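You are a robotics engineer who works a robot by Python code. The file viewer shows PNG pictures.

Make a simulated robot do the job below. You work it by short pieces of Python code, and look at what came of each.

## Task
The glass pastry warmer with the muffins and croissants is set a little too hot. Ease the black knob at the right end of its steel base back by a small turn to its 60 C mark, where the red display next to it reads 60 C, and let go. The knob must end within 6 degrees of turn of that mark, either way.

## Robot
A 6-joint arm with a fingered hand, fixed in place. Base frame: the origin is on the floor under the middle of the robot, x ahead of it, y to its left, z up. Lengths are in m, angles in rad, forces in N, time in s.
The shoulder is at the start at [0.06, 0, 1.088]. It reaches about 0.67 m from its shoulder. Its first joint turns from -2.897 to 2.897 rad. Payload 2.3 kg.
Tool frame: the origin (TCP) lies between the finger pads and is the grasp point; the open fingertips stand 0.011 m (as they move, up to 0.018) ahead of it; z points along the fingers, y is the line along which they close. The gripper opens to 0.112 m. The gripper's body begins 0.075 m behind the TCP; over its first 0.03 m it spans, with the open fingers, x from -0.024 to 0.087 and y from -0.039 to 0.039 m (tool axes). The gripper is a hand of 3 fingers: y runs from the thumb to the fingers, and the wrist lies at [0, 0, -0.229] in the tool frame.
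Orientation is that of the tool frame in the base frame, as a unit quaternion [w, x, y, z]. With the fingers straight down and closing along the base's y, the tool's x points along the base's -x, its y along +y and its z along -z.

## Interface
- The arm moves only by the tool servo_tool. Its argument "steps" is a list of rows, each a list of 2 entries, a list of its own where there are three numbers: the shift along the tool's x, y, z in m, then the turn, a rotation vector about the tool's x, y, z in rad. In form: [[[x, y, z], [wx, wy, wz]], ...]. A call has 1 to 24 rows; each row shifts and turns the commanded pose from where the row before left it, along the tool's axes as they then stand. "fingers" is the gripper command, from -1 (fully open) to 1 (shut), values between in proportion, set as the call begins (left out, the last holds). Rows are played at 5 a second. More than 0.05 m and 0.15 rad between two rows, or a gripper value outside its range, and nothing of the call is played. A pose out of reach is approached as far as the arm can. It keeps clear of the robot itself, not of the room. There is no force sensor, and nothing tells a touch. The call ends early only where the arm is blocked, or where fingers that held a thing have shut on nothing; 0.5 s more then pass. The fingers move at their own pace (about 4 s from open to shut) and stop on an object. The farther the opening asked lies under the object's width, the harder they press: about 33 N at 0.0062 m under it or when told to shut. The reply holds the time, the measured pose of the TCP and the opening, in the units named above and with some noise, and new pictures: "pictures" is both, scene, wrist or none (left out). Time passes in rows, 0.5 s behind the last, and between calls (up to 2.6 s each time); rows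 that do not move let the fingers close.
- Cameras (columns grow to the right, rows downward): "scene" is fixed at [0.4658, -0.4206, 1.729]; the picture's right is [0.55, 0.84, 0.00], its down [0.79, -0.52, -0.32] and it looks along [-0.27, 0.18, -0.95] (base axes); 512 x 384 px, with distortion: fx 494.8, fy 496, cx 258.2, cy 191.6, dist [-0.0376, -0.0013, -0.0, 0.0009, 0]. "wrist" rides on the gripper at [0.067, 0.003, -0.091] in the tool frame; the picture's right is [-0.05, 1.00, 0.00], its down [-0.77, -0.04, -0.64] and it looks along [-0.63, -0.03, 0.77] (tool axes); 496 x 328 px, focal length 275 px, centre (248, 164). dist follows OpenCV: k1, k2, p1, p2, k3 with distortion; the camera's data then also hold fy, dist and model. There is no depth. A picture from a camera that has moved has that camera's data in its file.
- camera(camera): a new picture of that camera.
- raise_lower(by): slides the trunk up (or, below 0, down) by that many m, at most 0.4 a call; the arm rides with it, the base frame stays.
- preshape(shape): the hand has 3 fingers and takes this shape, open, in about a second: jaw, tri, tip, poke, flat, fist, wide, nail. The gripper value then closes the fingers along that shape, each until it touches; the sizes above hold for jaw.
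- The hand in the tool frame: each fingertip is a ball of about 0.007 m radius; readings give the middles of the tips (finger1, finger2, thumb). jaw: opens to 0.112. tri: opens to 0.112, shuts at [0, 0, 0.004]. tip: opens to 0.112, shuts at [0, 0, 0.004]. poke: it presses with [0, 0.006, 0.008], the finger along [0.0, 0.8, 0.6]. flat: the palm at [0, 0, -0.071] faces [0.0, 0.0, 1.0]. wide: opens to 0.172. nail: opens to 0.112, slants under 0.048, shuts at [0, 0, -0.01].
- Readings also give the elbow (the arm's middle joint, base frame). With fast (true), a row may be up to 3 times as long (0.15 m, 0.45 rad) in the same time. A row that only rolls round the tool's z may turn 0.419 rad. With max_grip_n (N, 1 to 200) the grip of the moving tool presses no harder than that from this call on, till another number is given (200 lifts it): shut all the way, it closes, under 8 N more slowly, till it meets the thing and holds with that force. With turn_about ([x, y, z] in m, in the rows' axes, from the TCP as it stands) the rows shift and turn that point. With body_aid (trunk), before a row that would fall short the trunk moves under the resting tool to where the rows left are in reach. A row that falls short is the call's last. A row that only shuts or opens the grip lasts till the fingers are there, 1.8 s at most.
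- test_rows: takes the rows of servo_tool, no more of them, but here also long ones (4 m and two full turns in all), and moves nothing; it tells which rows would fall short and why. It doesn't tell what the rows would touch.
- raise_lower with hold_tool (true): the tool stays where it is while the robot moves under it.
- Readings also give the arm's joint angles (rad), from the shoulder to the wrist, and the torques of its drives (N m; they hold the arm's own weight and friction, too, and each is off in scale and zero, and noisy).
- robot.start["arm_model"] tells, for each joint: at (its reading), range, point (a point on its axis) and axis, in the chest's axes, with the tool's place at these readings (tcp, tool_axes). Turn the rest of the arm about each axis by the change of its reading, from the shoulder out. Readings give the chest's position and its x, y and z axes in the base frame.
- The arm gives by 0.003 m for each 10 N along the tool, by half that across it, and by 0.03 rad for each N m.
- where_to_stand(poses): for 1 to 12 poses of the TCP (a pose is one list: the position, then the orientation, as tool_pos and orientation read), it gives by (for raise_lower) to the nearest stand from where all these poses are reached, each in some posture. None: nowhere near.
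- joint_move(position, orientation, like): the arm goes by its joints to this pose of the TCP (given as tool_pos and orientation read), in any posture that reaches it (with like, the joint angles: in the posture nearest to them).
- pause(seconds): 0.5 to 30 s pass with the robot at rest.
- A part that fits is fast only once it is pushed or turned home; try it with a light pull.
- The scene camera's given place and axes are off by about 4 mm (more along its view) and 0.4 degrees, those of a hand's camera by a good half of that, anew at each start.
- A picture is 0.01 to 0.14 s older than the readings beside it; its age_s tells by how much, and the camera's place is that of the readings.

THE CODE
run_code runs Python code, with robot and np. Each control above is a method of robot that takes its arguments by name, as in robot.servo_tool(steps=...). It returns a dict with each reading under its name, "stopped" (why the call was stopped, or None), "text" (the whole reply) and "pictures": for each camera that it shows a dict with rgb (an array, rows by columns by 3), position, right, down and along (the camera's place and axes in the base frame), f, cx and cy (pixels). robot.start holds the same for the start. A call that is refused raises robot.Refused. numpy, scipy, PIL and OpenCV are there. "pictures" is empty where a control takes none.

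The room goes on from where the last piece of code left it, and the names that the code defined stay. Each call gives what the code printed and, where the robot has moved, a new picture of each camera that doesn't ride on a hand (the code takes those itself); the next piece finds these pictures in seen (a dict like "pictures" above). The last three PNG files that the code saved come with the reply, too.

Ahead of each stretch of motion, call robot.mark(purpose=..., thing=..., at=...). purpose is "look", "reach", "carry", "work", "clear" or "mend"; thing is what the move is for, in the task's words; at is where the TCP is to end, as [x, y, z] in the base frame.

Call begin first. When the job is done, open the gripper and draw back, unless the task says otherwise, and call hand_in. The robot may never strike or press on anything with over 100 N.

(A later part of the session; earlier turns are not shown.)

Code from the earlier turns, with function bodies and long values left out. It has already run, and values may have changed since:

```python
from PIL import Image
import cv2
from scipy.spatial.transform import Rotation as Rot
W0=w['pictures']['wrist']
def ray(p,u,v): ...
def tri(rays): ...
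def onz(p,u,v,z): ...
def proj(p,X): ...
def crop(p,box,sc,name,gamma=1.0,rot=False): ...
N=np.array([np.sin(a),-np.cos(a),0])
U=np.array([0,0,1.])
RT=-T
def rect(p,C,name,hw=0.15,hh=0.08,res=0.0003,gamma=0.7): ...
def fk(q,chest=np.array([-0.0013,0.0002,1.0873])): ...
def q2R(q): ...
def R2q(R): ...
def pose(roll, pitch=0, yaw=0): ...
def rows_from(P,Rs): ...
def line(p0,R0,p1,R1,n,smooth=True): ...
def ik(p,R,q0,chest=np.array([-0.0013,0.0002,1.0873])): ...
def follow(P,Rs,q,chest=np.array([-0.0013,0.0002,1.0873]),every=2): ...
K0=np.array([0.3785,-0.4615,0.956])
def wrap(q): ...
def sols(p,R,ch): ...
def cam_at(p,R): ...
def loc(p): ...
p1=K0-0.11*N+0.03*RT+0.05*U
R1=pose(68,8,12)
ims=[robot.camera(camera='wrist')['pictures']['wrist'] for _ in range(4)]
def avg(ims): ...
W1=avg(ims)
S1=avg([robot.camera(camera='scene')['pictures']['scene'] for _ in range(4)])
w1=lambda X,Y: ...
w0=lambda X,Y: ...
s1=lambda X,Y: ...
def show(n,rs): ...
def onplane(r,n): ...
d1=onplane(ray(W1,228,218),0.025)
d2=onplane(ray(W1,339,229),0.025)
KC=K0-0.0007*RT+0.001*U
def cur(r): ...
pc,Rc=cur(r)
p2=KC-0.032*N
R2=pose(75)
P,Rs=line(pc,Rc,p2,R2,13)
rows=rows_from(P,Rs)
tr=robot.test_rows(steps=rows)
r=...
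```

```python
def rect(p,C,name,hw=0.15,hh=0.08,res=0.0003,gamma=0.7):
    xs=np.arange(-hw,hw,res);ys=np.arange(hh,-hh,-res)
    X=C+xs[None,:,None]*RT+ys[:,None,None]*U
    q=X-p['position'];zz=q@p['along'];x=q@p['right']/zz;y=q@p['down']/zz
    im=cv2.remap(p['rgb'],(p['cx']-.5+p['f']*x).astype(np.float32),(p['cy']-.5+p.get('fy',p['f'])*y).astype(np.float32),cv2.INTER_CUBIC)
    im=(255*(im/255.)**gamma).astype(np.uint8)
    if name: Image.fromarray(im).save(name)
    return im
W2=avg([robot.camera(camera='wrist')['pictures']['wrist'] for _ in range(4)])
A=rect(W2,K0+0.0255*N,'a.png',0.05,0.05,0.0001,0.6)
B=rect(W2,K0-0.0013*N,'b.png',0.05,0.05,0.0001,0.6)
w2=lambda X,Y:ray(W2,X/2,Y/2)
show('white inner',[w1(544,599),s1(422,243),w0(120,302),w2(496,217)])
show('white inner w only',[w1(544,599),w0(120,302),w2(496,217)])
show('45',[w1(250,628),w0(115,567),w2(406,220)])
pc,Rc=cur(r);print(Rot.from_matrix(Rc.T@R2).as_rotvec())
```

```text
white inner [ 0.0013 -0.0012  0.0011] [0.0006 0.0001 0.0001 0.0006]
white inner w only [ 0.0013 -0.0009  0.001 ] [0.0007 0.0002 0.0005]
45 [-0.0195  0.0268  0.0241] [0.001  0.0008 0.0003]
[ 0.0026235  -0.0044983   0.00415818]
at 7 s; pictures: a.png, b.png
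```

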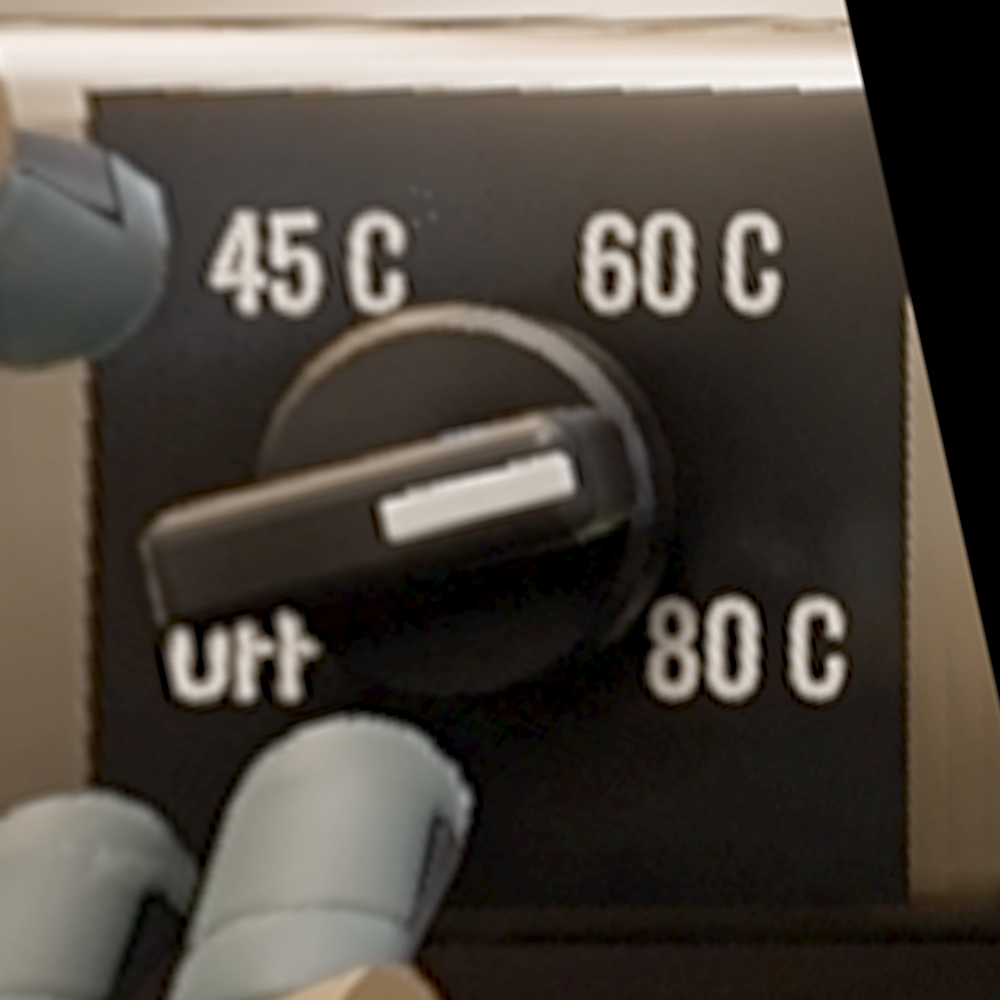

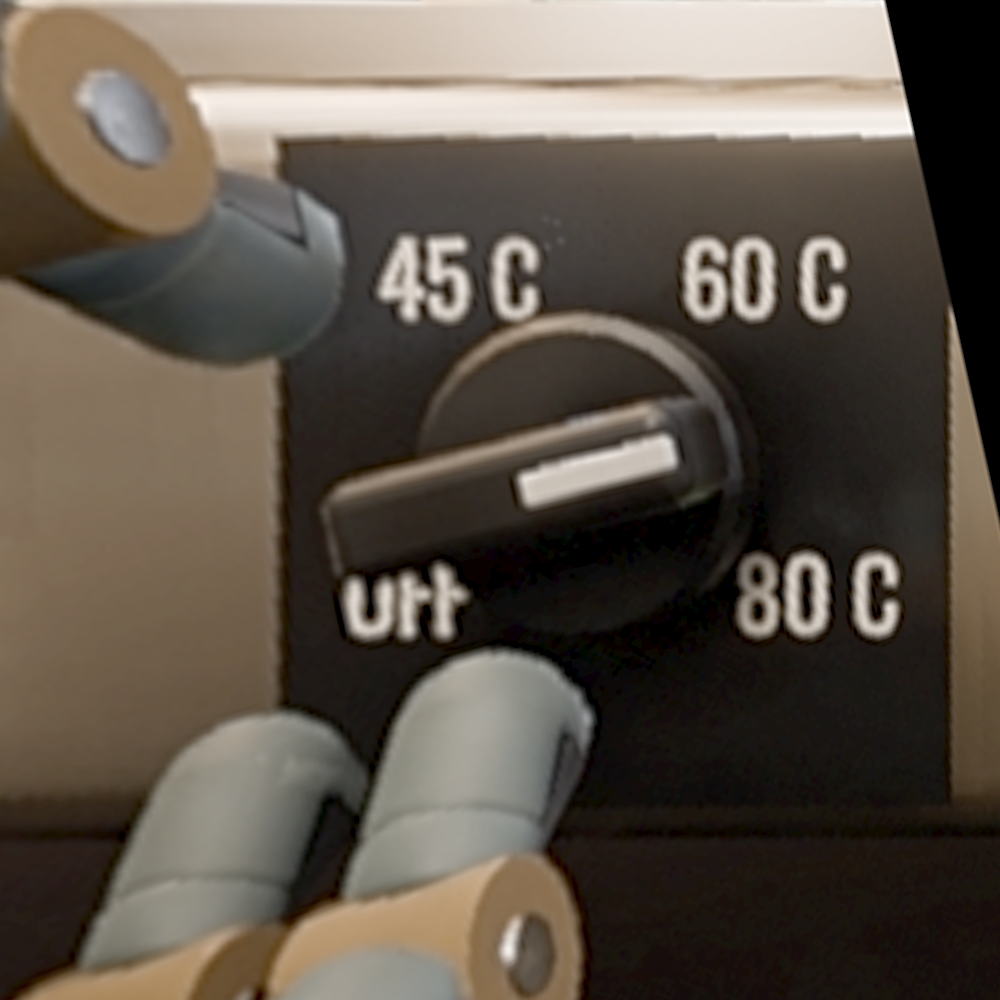

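```python
KC=K0-0.0005*RT+0.0004*U
p3=KC+0.0012*N;R3=pose(75)
P,Rs=line(pc,Rc,p3,R3,5)
robot.mark(purpose='reach',thing='black knob of the pastry warmer',at=p3.tolist())
r=robot.servo_tool(steps=rows_from(P,Rs));print(loc(r['tool_pos']),r['stopped'])
if r['stopped'] is None and np.linalg.norm(np.array(r['tool_pos'])-p3)<0.0025:
    r=robot.servo_tool(steps=[[[0,0,0],[0,0,0]]],fingers=1,max_grip_n=18,pictures='wrist');print(r['text'])
    W3=r['pictures']['wrist'];crop(W3,(0,0,496,328),2,'w.png',0.7);rect(W3,K0-0.0013*N,'b.png',0.05,0.05,0.0001,0.6)
    print(loc(r['tool_pos']))
```

```text
[-0.0008  0.0022  0.0004] None
t: 10.5
tool_pos: [0.3796, -0.4635, 0.9547]
orientation: [-0.181, 0.354, -0.612, 0.684]
width: 0.0069
shape: jaw
fingertips: [[0.0095, 0.0101, 0.004], [-0.0101, 0.0097, 0.0033], [-0.0004, -0.0106, 0.0029]]
joint angles: [1.084, 1.23, 0.0, 1.489, 2.426, 1.381, -0.525]
joint torques: [-1.3, -9.16, 0.06, -2.68, 0.03, 1.15, -0.09]
elbow: [0.1647, -0.1981, 1.1345]
joints allow a turn about the tool's z of: [3.491, -2.443]
trunk travel left (down, up): [-0.443, 0.147]
chest position: [0.0003, -0.0012, 1.0883]
chest axes: [[1.0, 0.0, 0.0004], [0.0, 1.0, 0.0006], [-0.0004, -0.0006, 1.0]]
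[ 0.0006  0.0022 -0.0013]
at 11 s; pictures: scene, w.png, b.png
```

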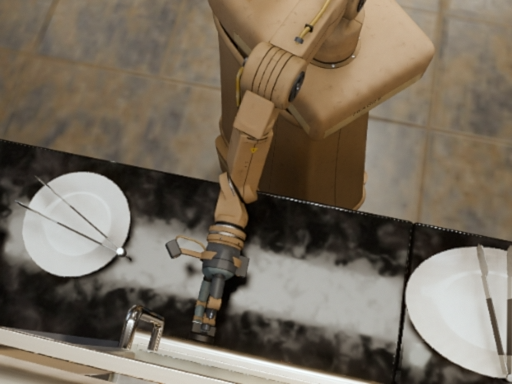

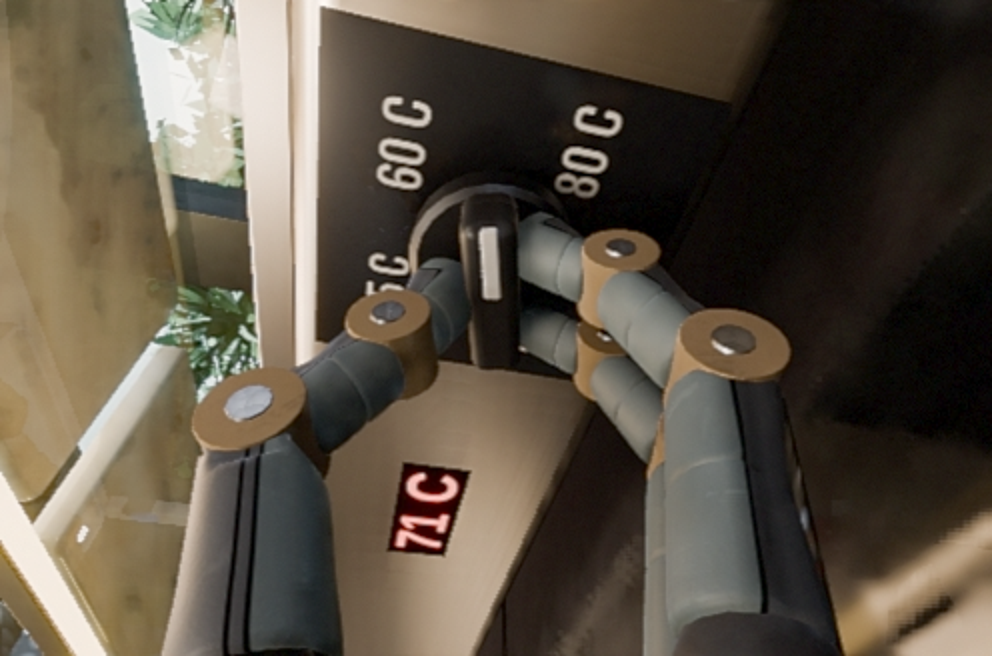

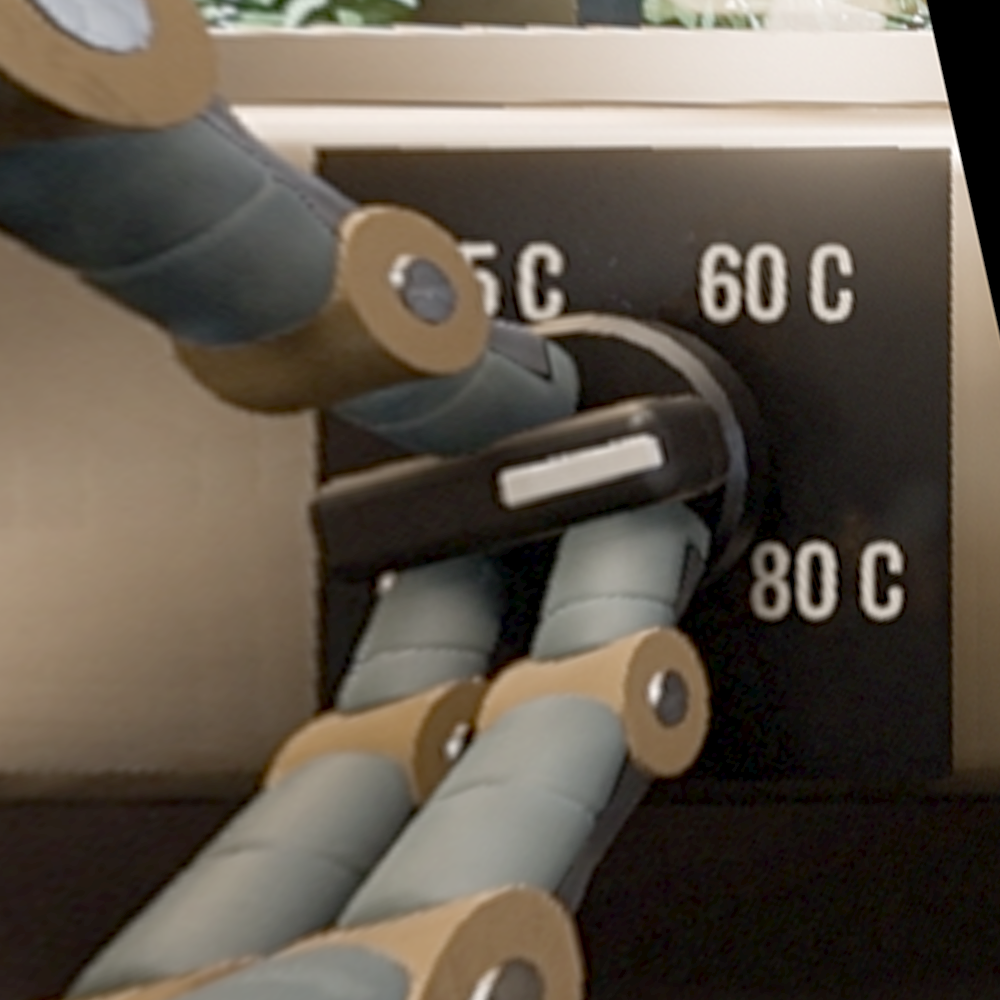

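```python
def pointer(p):
    im=rect(p,K0-0.0013*N,None,0.025,0.025,0.0001,1.0).astype(float).mean(2)
    m=(im>0.6*np.percentile(im[150:350,200:400],99)).astype(np.uint8)
    n,l,st,ce=cv2.connectedComponentsWithStats(m);best=None
    for i in range(1,n):
        d=np.linalg.norm(ce[i]-250)
        if 3000<st[i,4]<9000 and d<130:
            ys,xs=np.nonzero(l==i);ev,V=np.linalg.eigh(np.cov(xs,-ys));v=V[:,1]*np.sign(V[0,1]+V[1,1])
            best=(round(float(np.degrees(np.arctan2(v[0],v[1]))),1),ce[i].round(),st[i,4])
    return best
def rollof(r):
    x=cur(r)[1][:,0];return round(float(np.degrees(np.arctan2(x@RT,x[2]))),1)
print(pointer(W2),pointer(W3),rollof(r))
robot.mark(purpose='work',thing='black knob of the pastry warmer',at=p3.tolist())
r=robot.servo_tool(steps=[[[0,0,0],[0,0,-np.radians(d)]] for d in (3,4,4,4,3)],pictures='wrist');print(r['text'])
W4=r['pictures']['wrist'];crop(W4,(0,0,496,328),2,'w.png',0.7);rect(W4,K0-0.0013*N,'b.png',0.05,0.05,0.0001,0.6)
print(loc(r['tool_pos']),pointer(W4),rollof(r))
```

```text
(74.9, array([348., 219.]), np.int32(4936)) (75.3, array([331., 218.]), np.int32(4818)) 74.8
t: 11.8
tool_pos: [0.3795, -0.4634, 0.9548]
orientation: [-0.072, 0.443, -0.554, 0.701]
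width: 0.0068
shape: jaw
fingertips: [[0.01, 0.0098, 0.0054], [-0.0098, 0.0101, 0.0047], [-0.0004, -0.0106, 0.0029]]
joint angles: [1.082, 1.222, 0.0, 1.503, 2.433, 1.381, -0.836]
joint torques: [-0.71, -10.65, 0.06, -4.03, 0.15, 1.98, -0.1]
elbow: [0.1681, -0.1976, 1.1351]
joints allow a turn about the tool's z of: [3.84, -2.094]
trunk travel left (down, up): [-0.443, 0.147]
chest position: [0.0002, -0.0016, 1.0876]
chest axes: [[1.0, 0.0, -0.0002], [0.0, 1.0, 0.0013], [0.0002, -0.0013, 1.0]]
[ 0.0006  0.0021 -0.0012] (58.6, array([318., 199.]), np.int32(4866)) 57.2
at 12 s; pictures: scene, w.png, b.png
```

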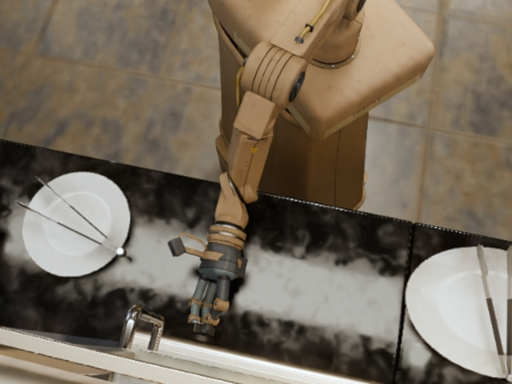

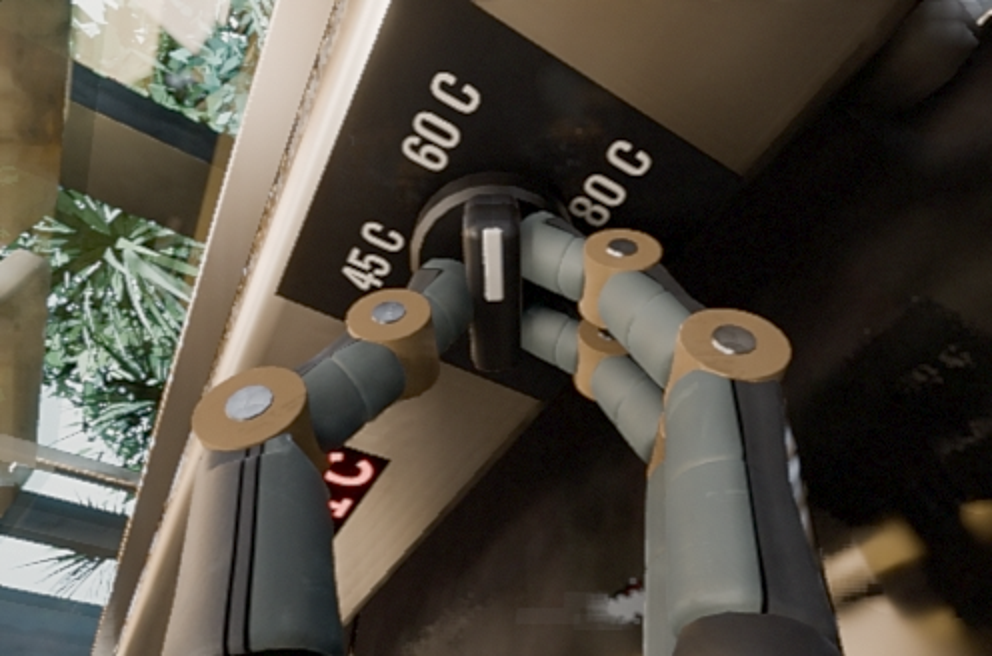

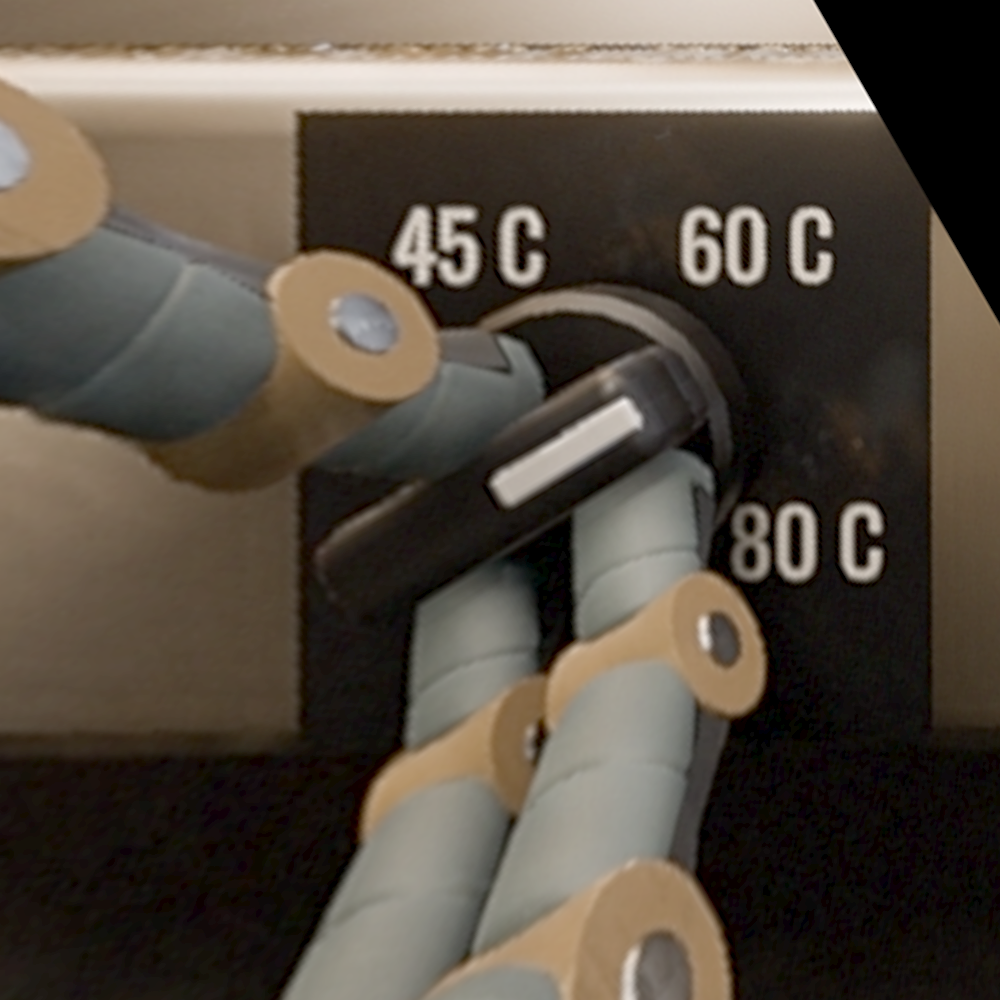

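```python
W4=avg([robot.camera(camera='wrist')['pictures']['wrist'] for _ in range(4)])
D=K0+0.0255*N-0.119*RT
Image.fromarray(np.vstack([rect(W,D,None,0.05,0.02,0.0001,0.8) for W in (W3,W4)])).save('a.png')
print(pointer(W4))
for ro in (50,45,38,30):
    c=cam_at(p3,pose(ro));print(ro,[(2*proj(c,D+x*RT)).round() for x in(-0.025,-0.012,0,0.02)],'mirror',[(2*proj(c,D-0.148*U+x*RT)).round() for x in(-0.025,0,0.02)])
```

```text
(58.6, array([318., 199.]), np.int32(4870))
50 [array([262., 507.]), array([276., 491.]), array([290., 475.]), array([315., 445.])] mirror [array([562., 614.]), array([599., 595.]), array([631., 578.])]
45 [array([229., 494.]), array([246., 478.]), array([262., 463.]), array([291., 435.])] mirror [array([524., 616.]), array([562., 598.]), array([595., 583.])]
38 [array([183., 473.]), array([203., 458.]), array([223., 443.]), array([258., 417.])] mirror [array([471., 616.]), array([511., 600.]), array([546., 587.])]
30 [array([129., 444.]), array([154., 430.]), array([178., 416.]), array([220., 392.])] mirror [array([410., 612.]), array([453., 599.]), array([490., 588.])]
at 12 s; pictures: a.png
```

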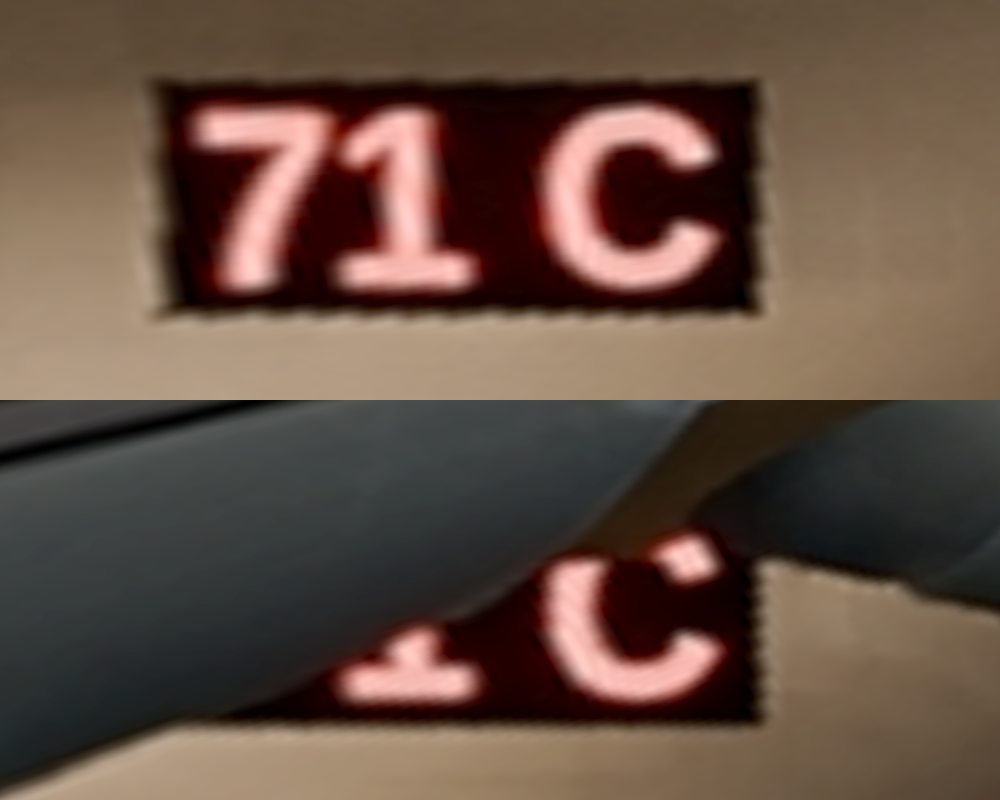

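```python
pc,Rc=cur(r)
P,Rs=line(pc,Rc,pc-0.0014*U+0.0006*RT,Rc@Rot.from_rotvec([0,0,-np.radians(19.5)]).as_matrix(),6)
robot.mark(purpose='work',thing='black knob of the pastry warmer',at=pc.tolist())
r=robot.servo_tool(steps=rows_from(P,Rs),pictures='wrist');print(r['text'])
W5=avg([robot.camera(camera='wrist')['pictures']['wrist'] for _ in range(4)]);crop(W5,(0,0,496,328),2,'w.png',0.7);rect(W5,K0-0.0013*N,'b.png',0.05,0.05,0.0001,0.6)
Image.fromarray(np.vstack([rect(W5,D,None,0.05,0.02,0.0001,0.8),rect(W5,D-0.148*U,None,0.05,0.02,0.0001,0.6)[::-1]])).save('a.png')
print(loc(r['tool_pos']),pointer(W5),rollof(r))
```

```text
t: 13.3
tool_pos: [0.3794, -0.4635, 0.9544]
orientation: [0.047, 0.53, -0.469, 0.705]
width: 0.007
shape: jaw
fingertips: [[0.01, 0.0098, 0.0054], [-0.0096, 0.0103, 0.0034], [-0.0004, -0.0106, 0.0029]]
joint angles: [1.084, 1.229, 0.0, 1.496, 2.429, 1.384, -1.178]
joint torques: [-0.55, -8.73, 0.1, -3.14, 0.06, 1.35, -0.07]
elbow: [0.168, -0.1964, 1.1351]
joints allow a turn about the tool's z of: [4.189, -1.745]
trunk travel left (down, up): [-0.443, 0.147]
chest position: [-0.0, -0.0014, 1.0876]
chest axes: [[1.0, 0.0, 0.0], [0.0, 1.0, 0.001], [0.0, -0.001, 1.0]]
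[ 0.0008  0.0021 -0.0016] (38.9, array([299., 179.]), np.int32(5032)) 37.7
at 13 s; pictures: scene, w.png, b.png, a.png
```

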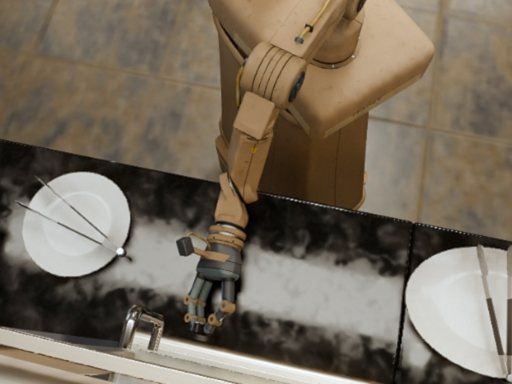

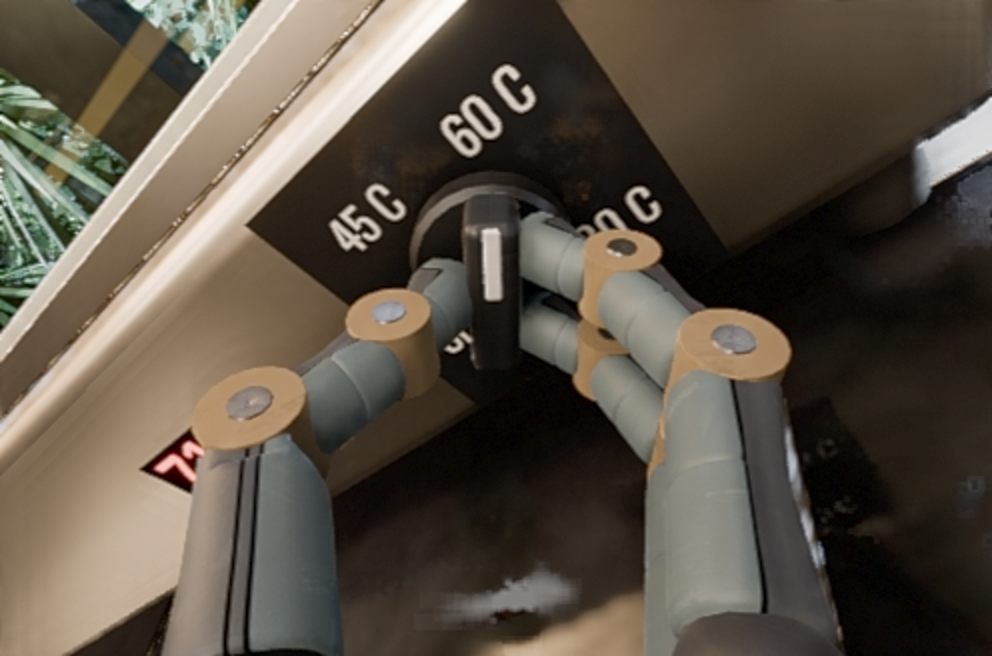

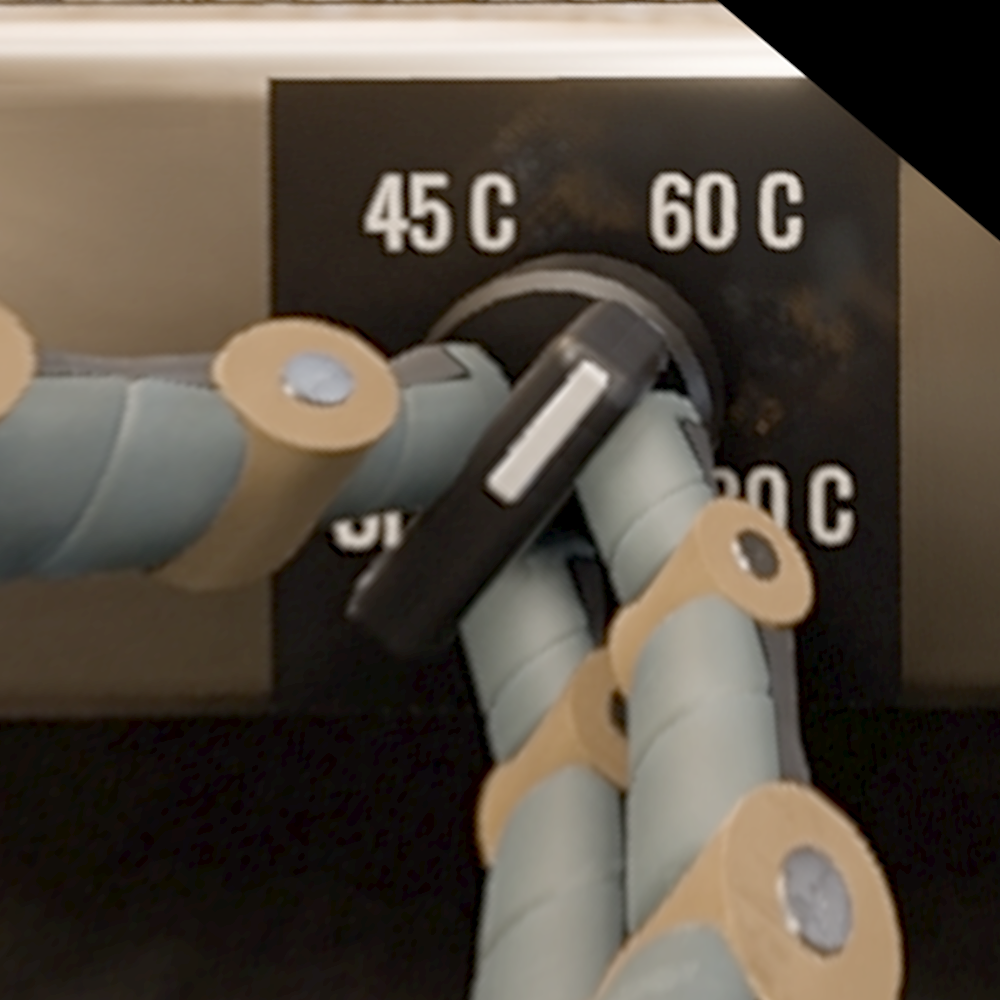

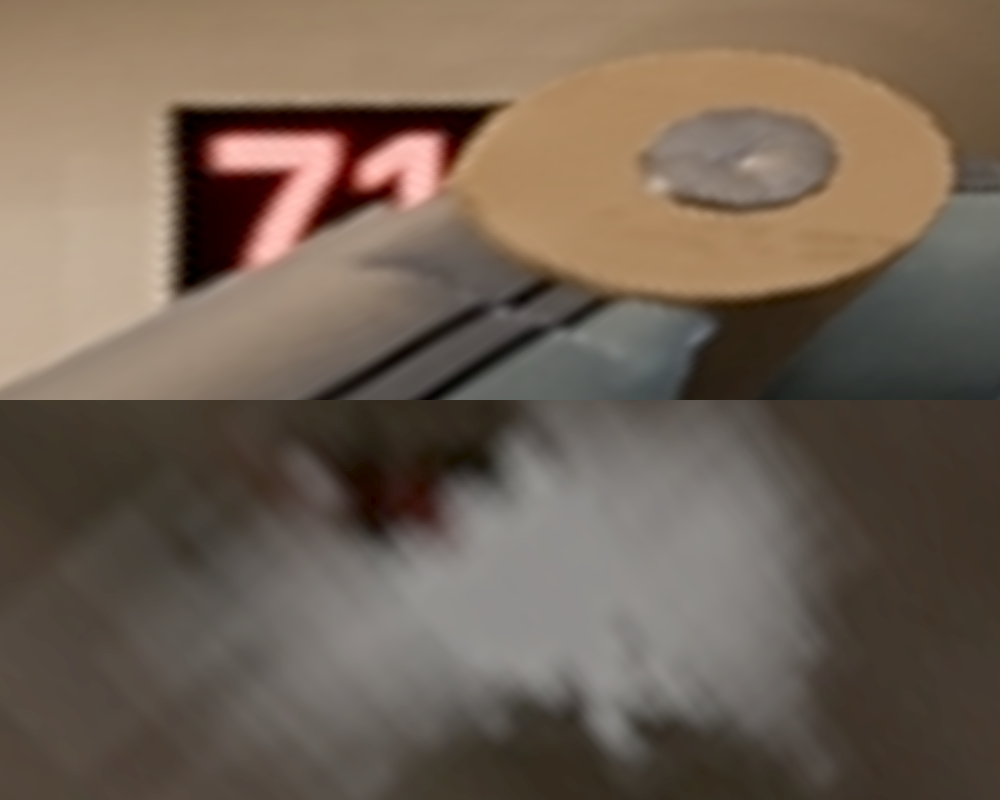

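```python
r=robot.pause(seconds=2.0);print(r['text'])
W6=avg([robot.camera(camera='wrist')['pictures']['wrist'] for _ in range(2)]);crop(W6,(0,0,496,328),2,'w.png',0.7)
rect(W6,D,'a.png',0.05,0.02,0.0001,0.8);print(pointer(W6))
```

```text
t: 15.3
tool_pos: [0.3794, -0.4634, 0.9543]
orientation: [0.047, 0.53, -0.469, 0.705]
width: 0.007
shape: jaw
fingertips: [[0.01, 0.0098, 0.0054], [-0.0096, 0.0103, 0.0034], [-0.0004, -0.0106, 0.0029]]
joint angles: [1.084, 1.229, 0.0, 1.496, 2.429, 1.384, -1.176]
joint torques: [-0.43, -8.62, 0.13, -2.78, 0.01, 1.17, -0.06]
elbow: [0.168, -0.1964, 1.1351]
trunk travel left (down, up): [-0.443, 0.147]
chest position: [-0.0001, -0.0013, 1.0876]
chest axes: [[1.0, 0.0, 0.0], [0.0, 1.0, 0.001], [0.0, -0.001, 1.0]]
(38.9, array([300., 178.]), np.int32(5026))
at 15 s; pictures: scene, w.png, a.png
```

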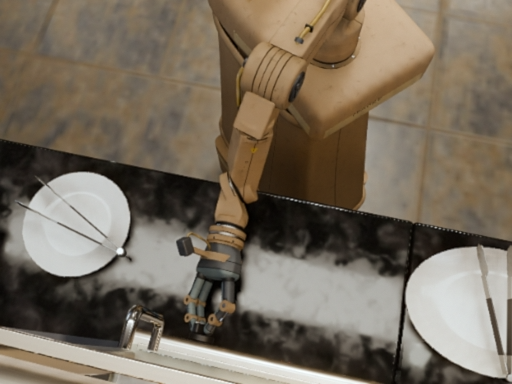

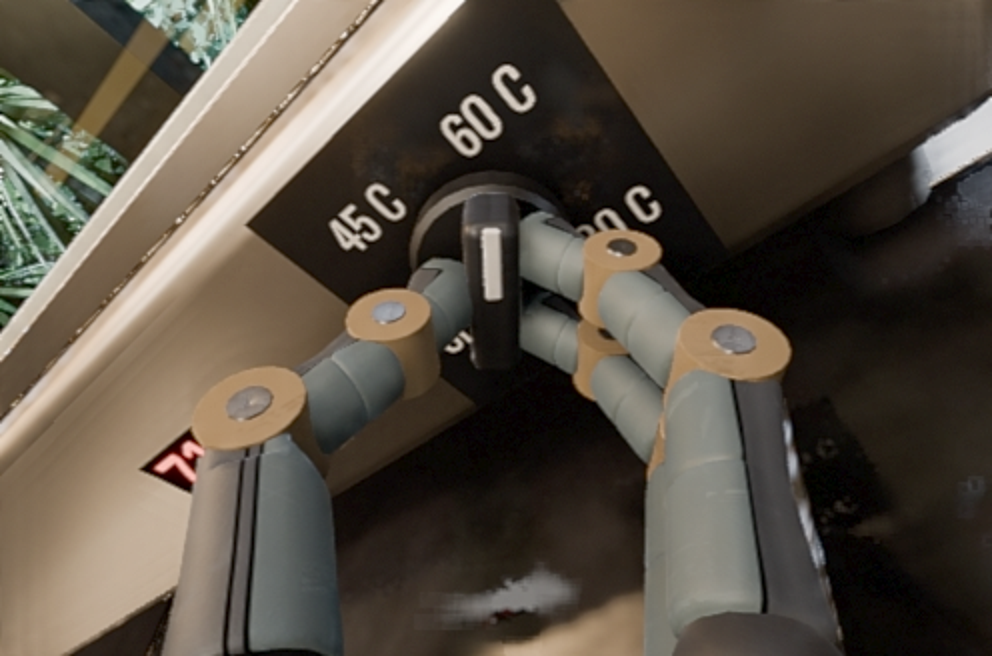

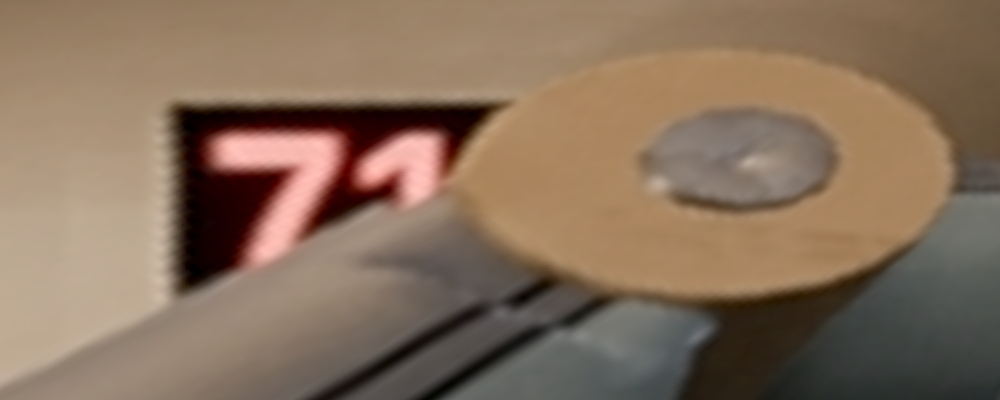

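```python
pc,Rc=cur(r)
robot.mark(purpose='clear',thing='black knob of the pastry warmer',at=pc.tolist())
r=robot.servo_tool(steps=[[[0,0,0],[0,0,0]]],fingers=0.70);print(r['text'])
W7=avg([robot.camera(camera='wrist')['pictures']['wrist'] for _ in range(2)]);crop(W7,(0,0,496,328),2,'w.png',0.7)
rect(W7,D,'a.png',0.05,0.02,0.0001,0.8);print(pointer(W7),loc(r['tool_pos']))
```

```text
t: 17.3
tool_pos: [0.3786, -0.4615, 0.9538]
orientation: [0.047, 0.53, -0.469, 0.706]
width: 0.0181
shape: jaw
fingertips: [[0.0102, 0.0155, 0.0038], [-0.0102, 0.0148, 0.0041], [0.0002, -0.0158, 0.0036]]
joint angles: [1.086, 1.232, 0.0, 1.491, 2.428, 1.384, -1.176]
joint torques: [-0.12, -6.87, 0.09, -1.71, 0.06, 0.5, -0.02]
elbow: [0.1653, -0.2029, 1.1369]
joints allow a turn about the tool's z of: [4.189, -1.745]
trunk travel left (down, up): [-0.443, 0.147]
chest position: [-0.0007, -0.0011, 1.0889]
chest axes: [[1.0, 0.0, 0.0006], [0.0, 1.0, 0.0001], [-0.0006, -0.0001, 1.0]]
(38.6, array([310., 182.]), np.int32(5195)) [-0.0001  0.0001 -0.0022]
at 17 s; pictures: scene, w.png, a.png
```

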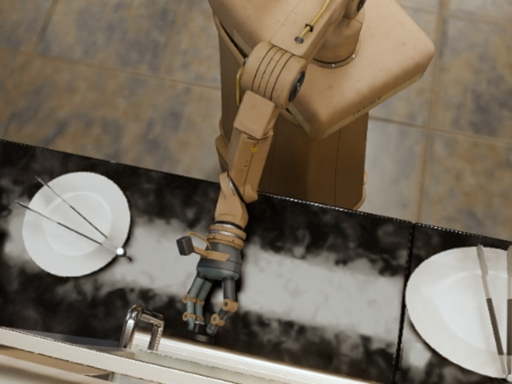

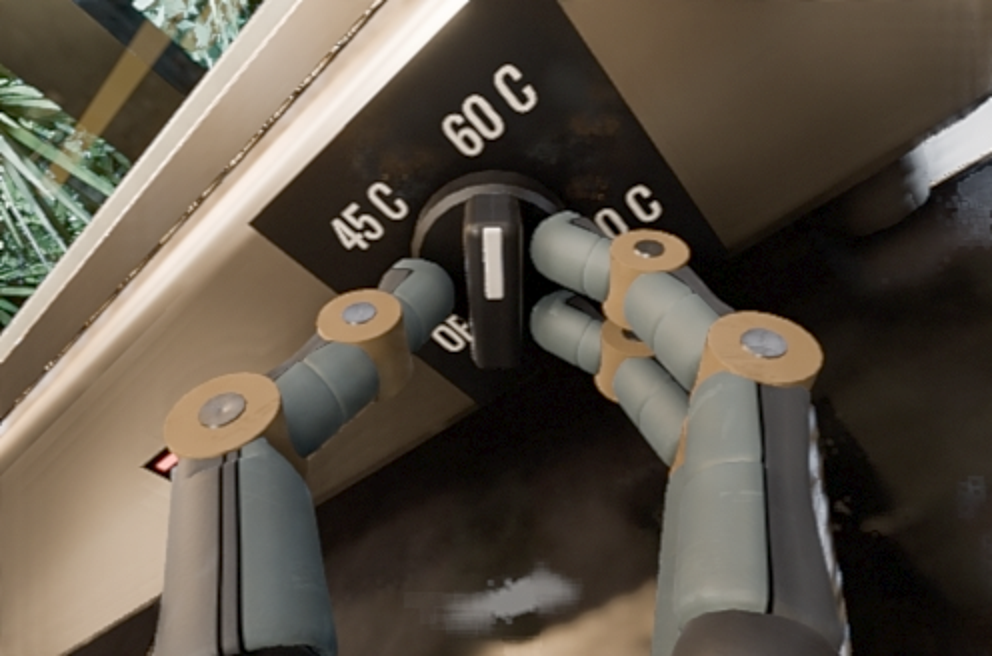

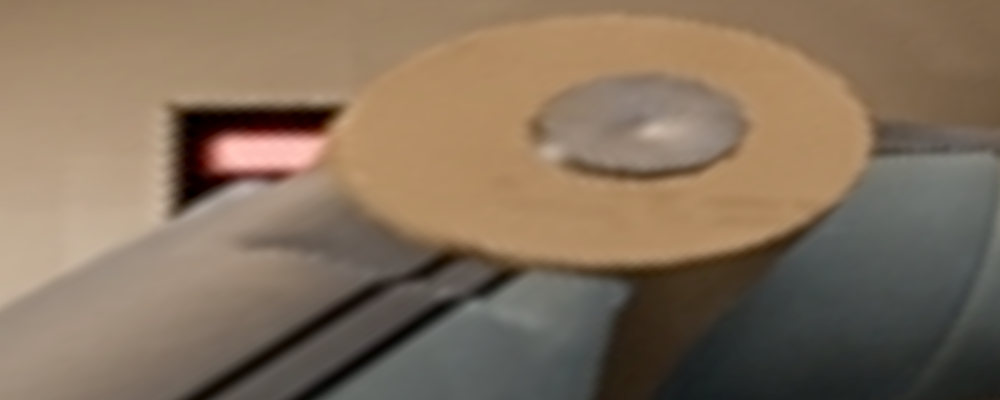

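```python
r=robot.pause(seconds=5.0)
W8=avg([robot.camera(camera='wrist')['pictures']['wrist'] for _ in range(4)])
rect(W8,D,'a.png',0.05,0.02,0.0001,0.8);print(pointer(W8),loc(r['tool_pos']))
rect(W8,K0+0.0255*N,'b.png',0.05,0.05,0.0001,0.5)
```

```text
(38.7, array([311., 181.]), np.int32(5134)) [-0.0001 -0.     -0.0023]
at 22 s; pictures: scene, a.png, b.png
```

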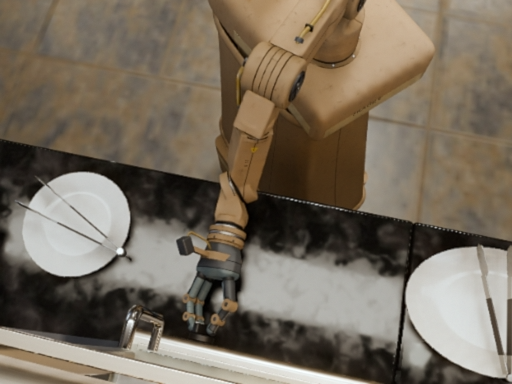

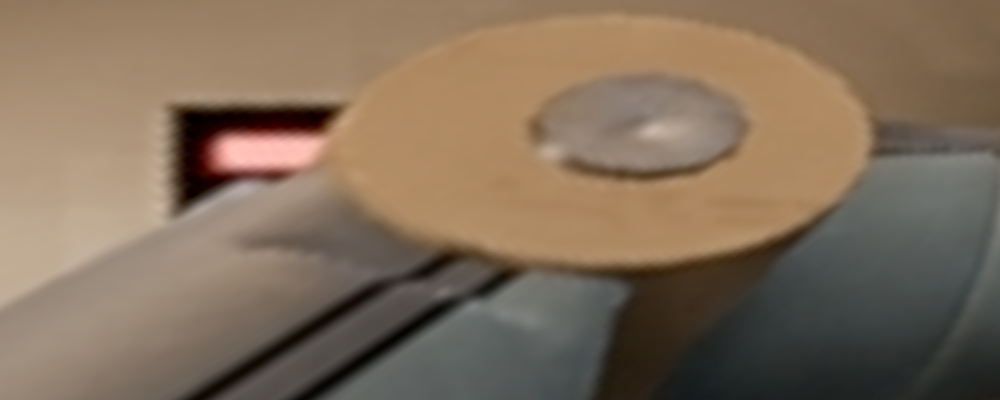

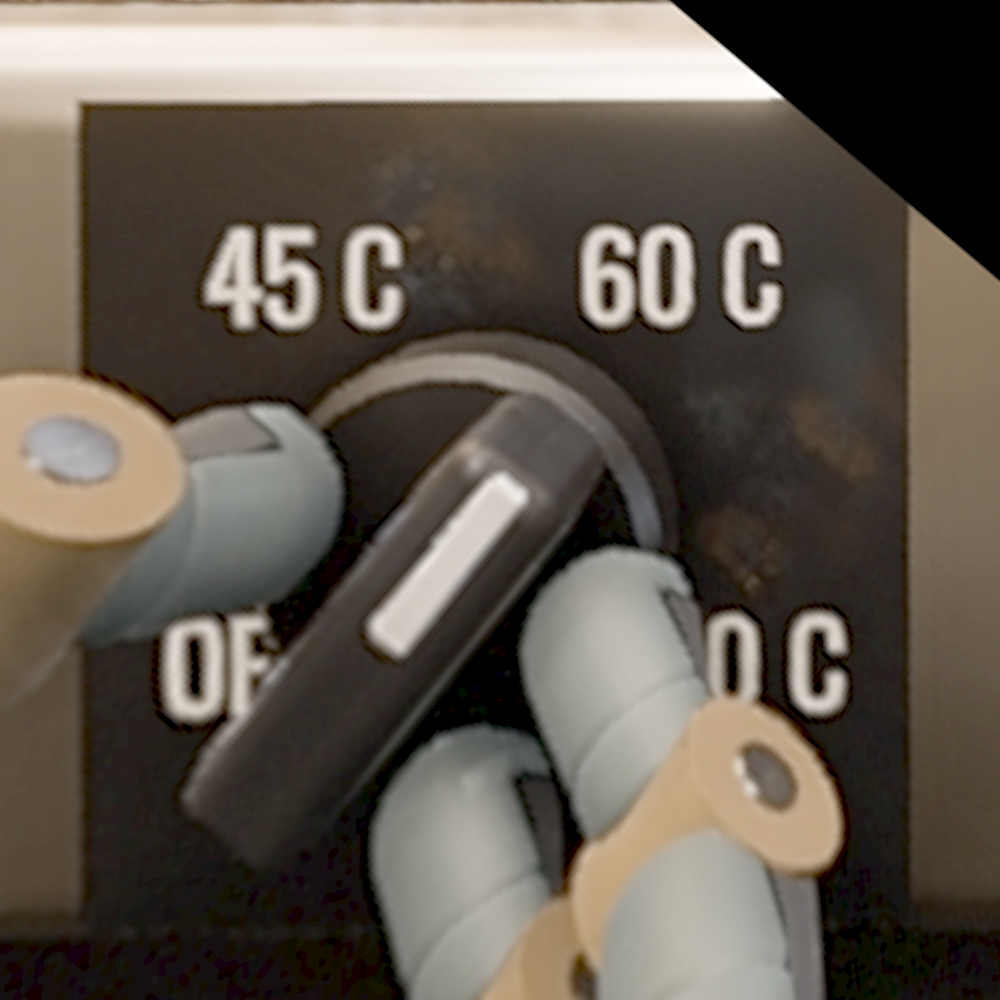

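```python
pc,Rc=cur(r)
robot.mark(purpose='mend',thing='black knob of the pastry warmer',at=pc.tolist())
r=robot.servo_tool(steps=[[[0,0,0.0008],[0,0,0]]],fingers=1,max_grip_n=18);print(r['width'])
if r['width']>0.009:
    r=robot.servo_tool(steps=[[[0,0,0],[0,0,0]]],fingers=1);print(r['width'])
log=[]
def step(deg,n=2):
    global r
    r=robot.servo_tool(steps=[[[0,0,0],[0,0,np.radians(deg/n)]]]*n)
    W=avg([robot.camera(camera='wrist')['pictures']['wrist'] for _ in range(2)])
    log.append(W);print(pointer(W),rollof(r),r['width'],r['joint torques'],r['stopped']);return W
W=step(-5)
crop(W,(0,0,496,328),2,'w.png',0.7);rect(W,D,'a.png',0.05,0.02,0.0001,0.8)
```

```text
0.0088
(34.2, array([305., 182.]), np.int32(5112)) 32.6 0.0087 [-0.21, -7.72, 0.05, -2.27, 0.21, 0.62, -0.09] None
at 24 s; pictures: scene, w.png, a.png
```

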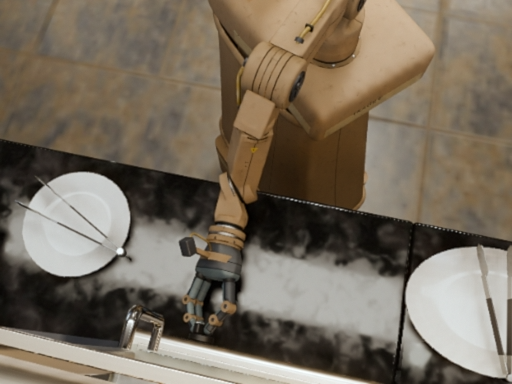

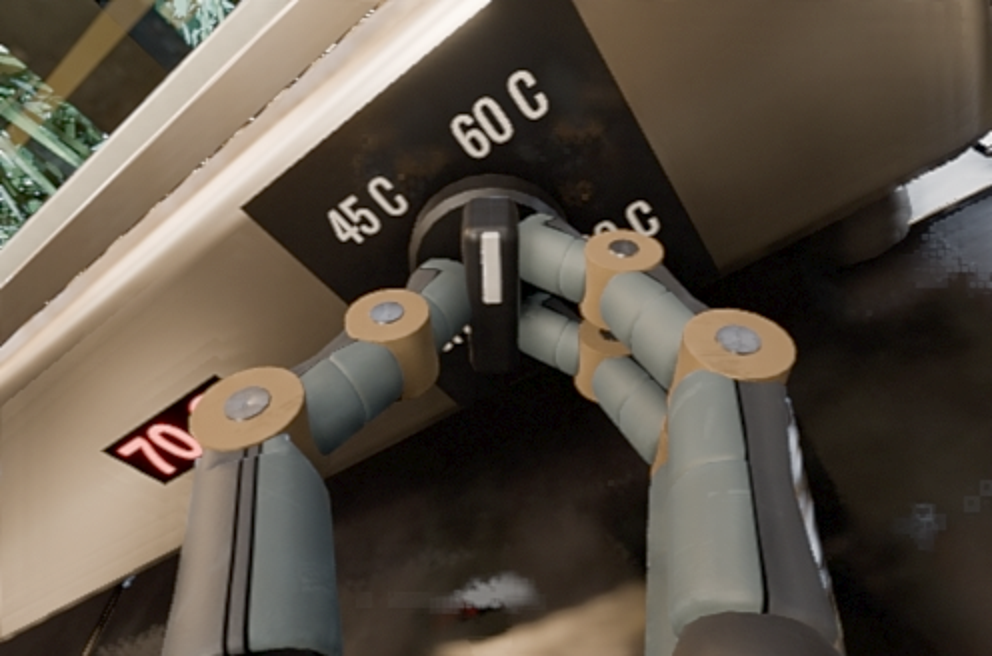

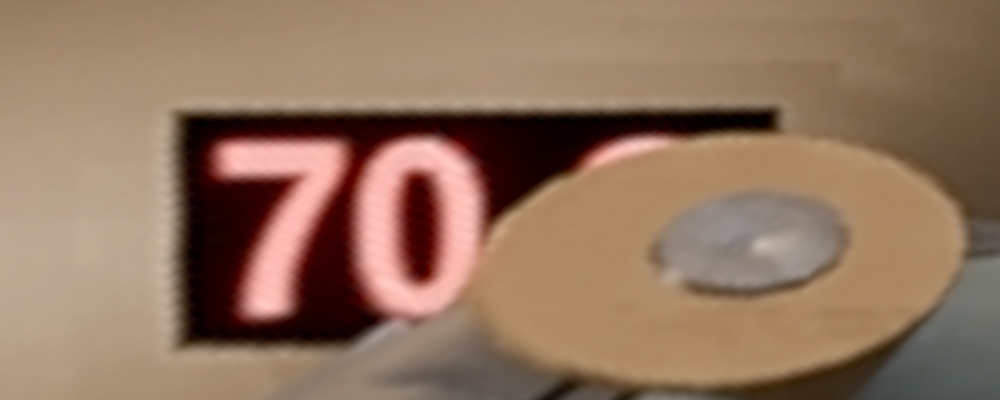

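```python
out=[]
for i in range(2):
    r=robot.pause(seconds=6.0)
    W=robot.camera(camera='wrist')['pictures']['wrist'];out.append(rect(W,D,None,0.05,0.02,0.0002,0.8));print(r['t'],pointer(W),r['joint torques'])
Image.fromarray(np.vstack(out)).save('a.png')
```

```text
30.3 (34.0, array([305., 181.]), np.int32(5059)) [0.14, -7.68, 0.1, -2.47, 0.24, 0.68, -0.08]
36.3 (34.0, array([305., 181.]), np.int32(5088)) [0.14, -7.61, 0.26, -2.32, 0.26, 0.7, -0.04]
at 36 s; pictures: scene, a.png
```

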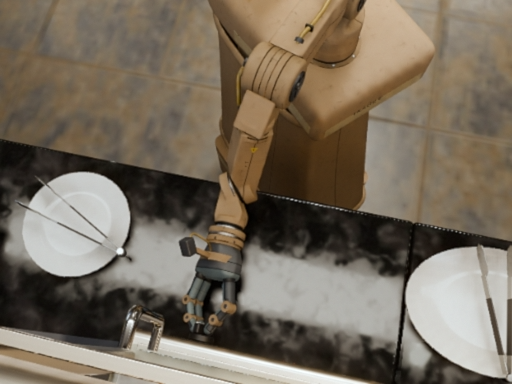

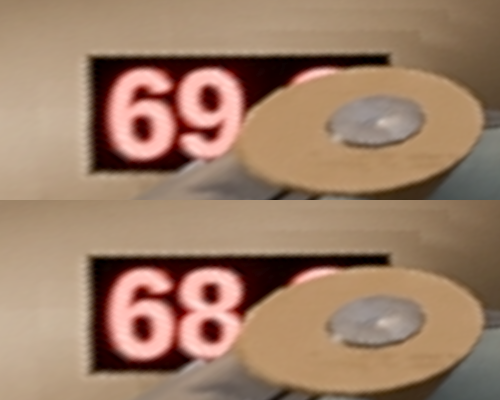

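```python
robot.mark(purpose='mend',thing='black knob of the pastry warmer',at=r['tool_pos'])
W=step(6.8,3)
crop(W,(0,0,496,328),2,'w.png',0.7)
```

```text
(39.6, array([302., 186.]), np.int32(4987)) 39.3 0.0087 [-0.76, -7.1, 0.11, -1.29, -0.09, 0.39, -0.02] None
at 37 s; pictures: scene, w.png
```

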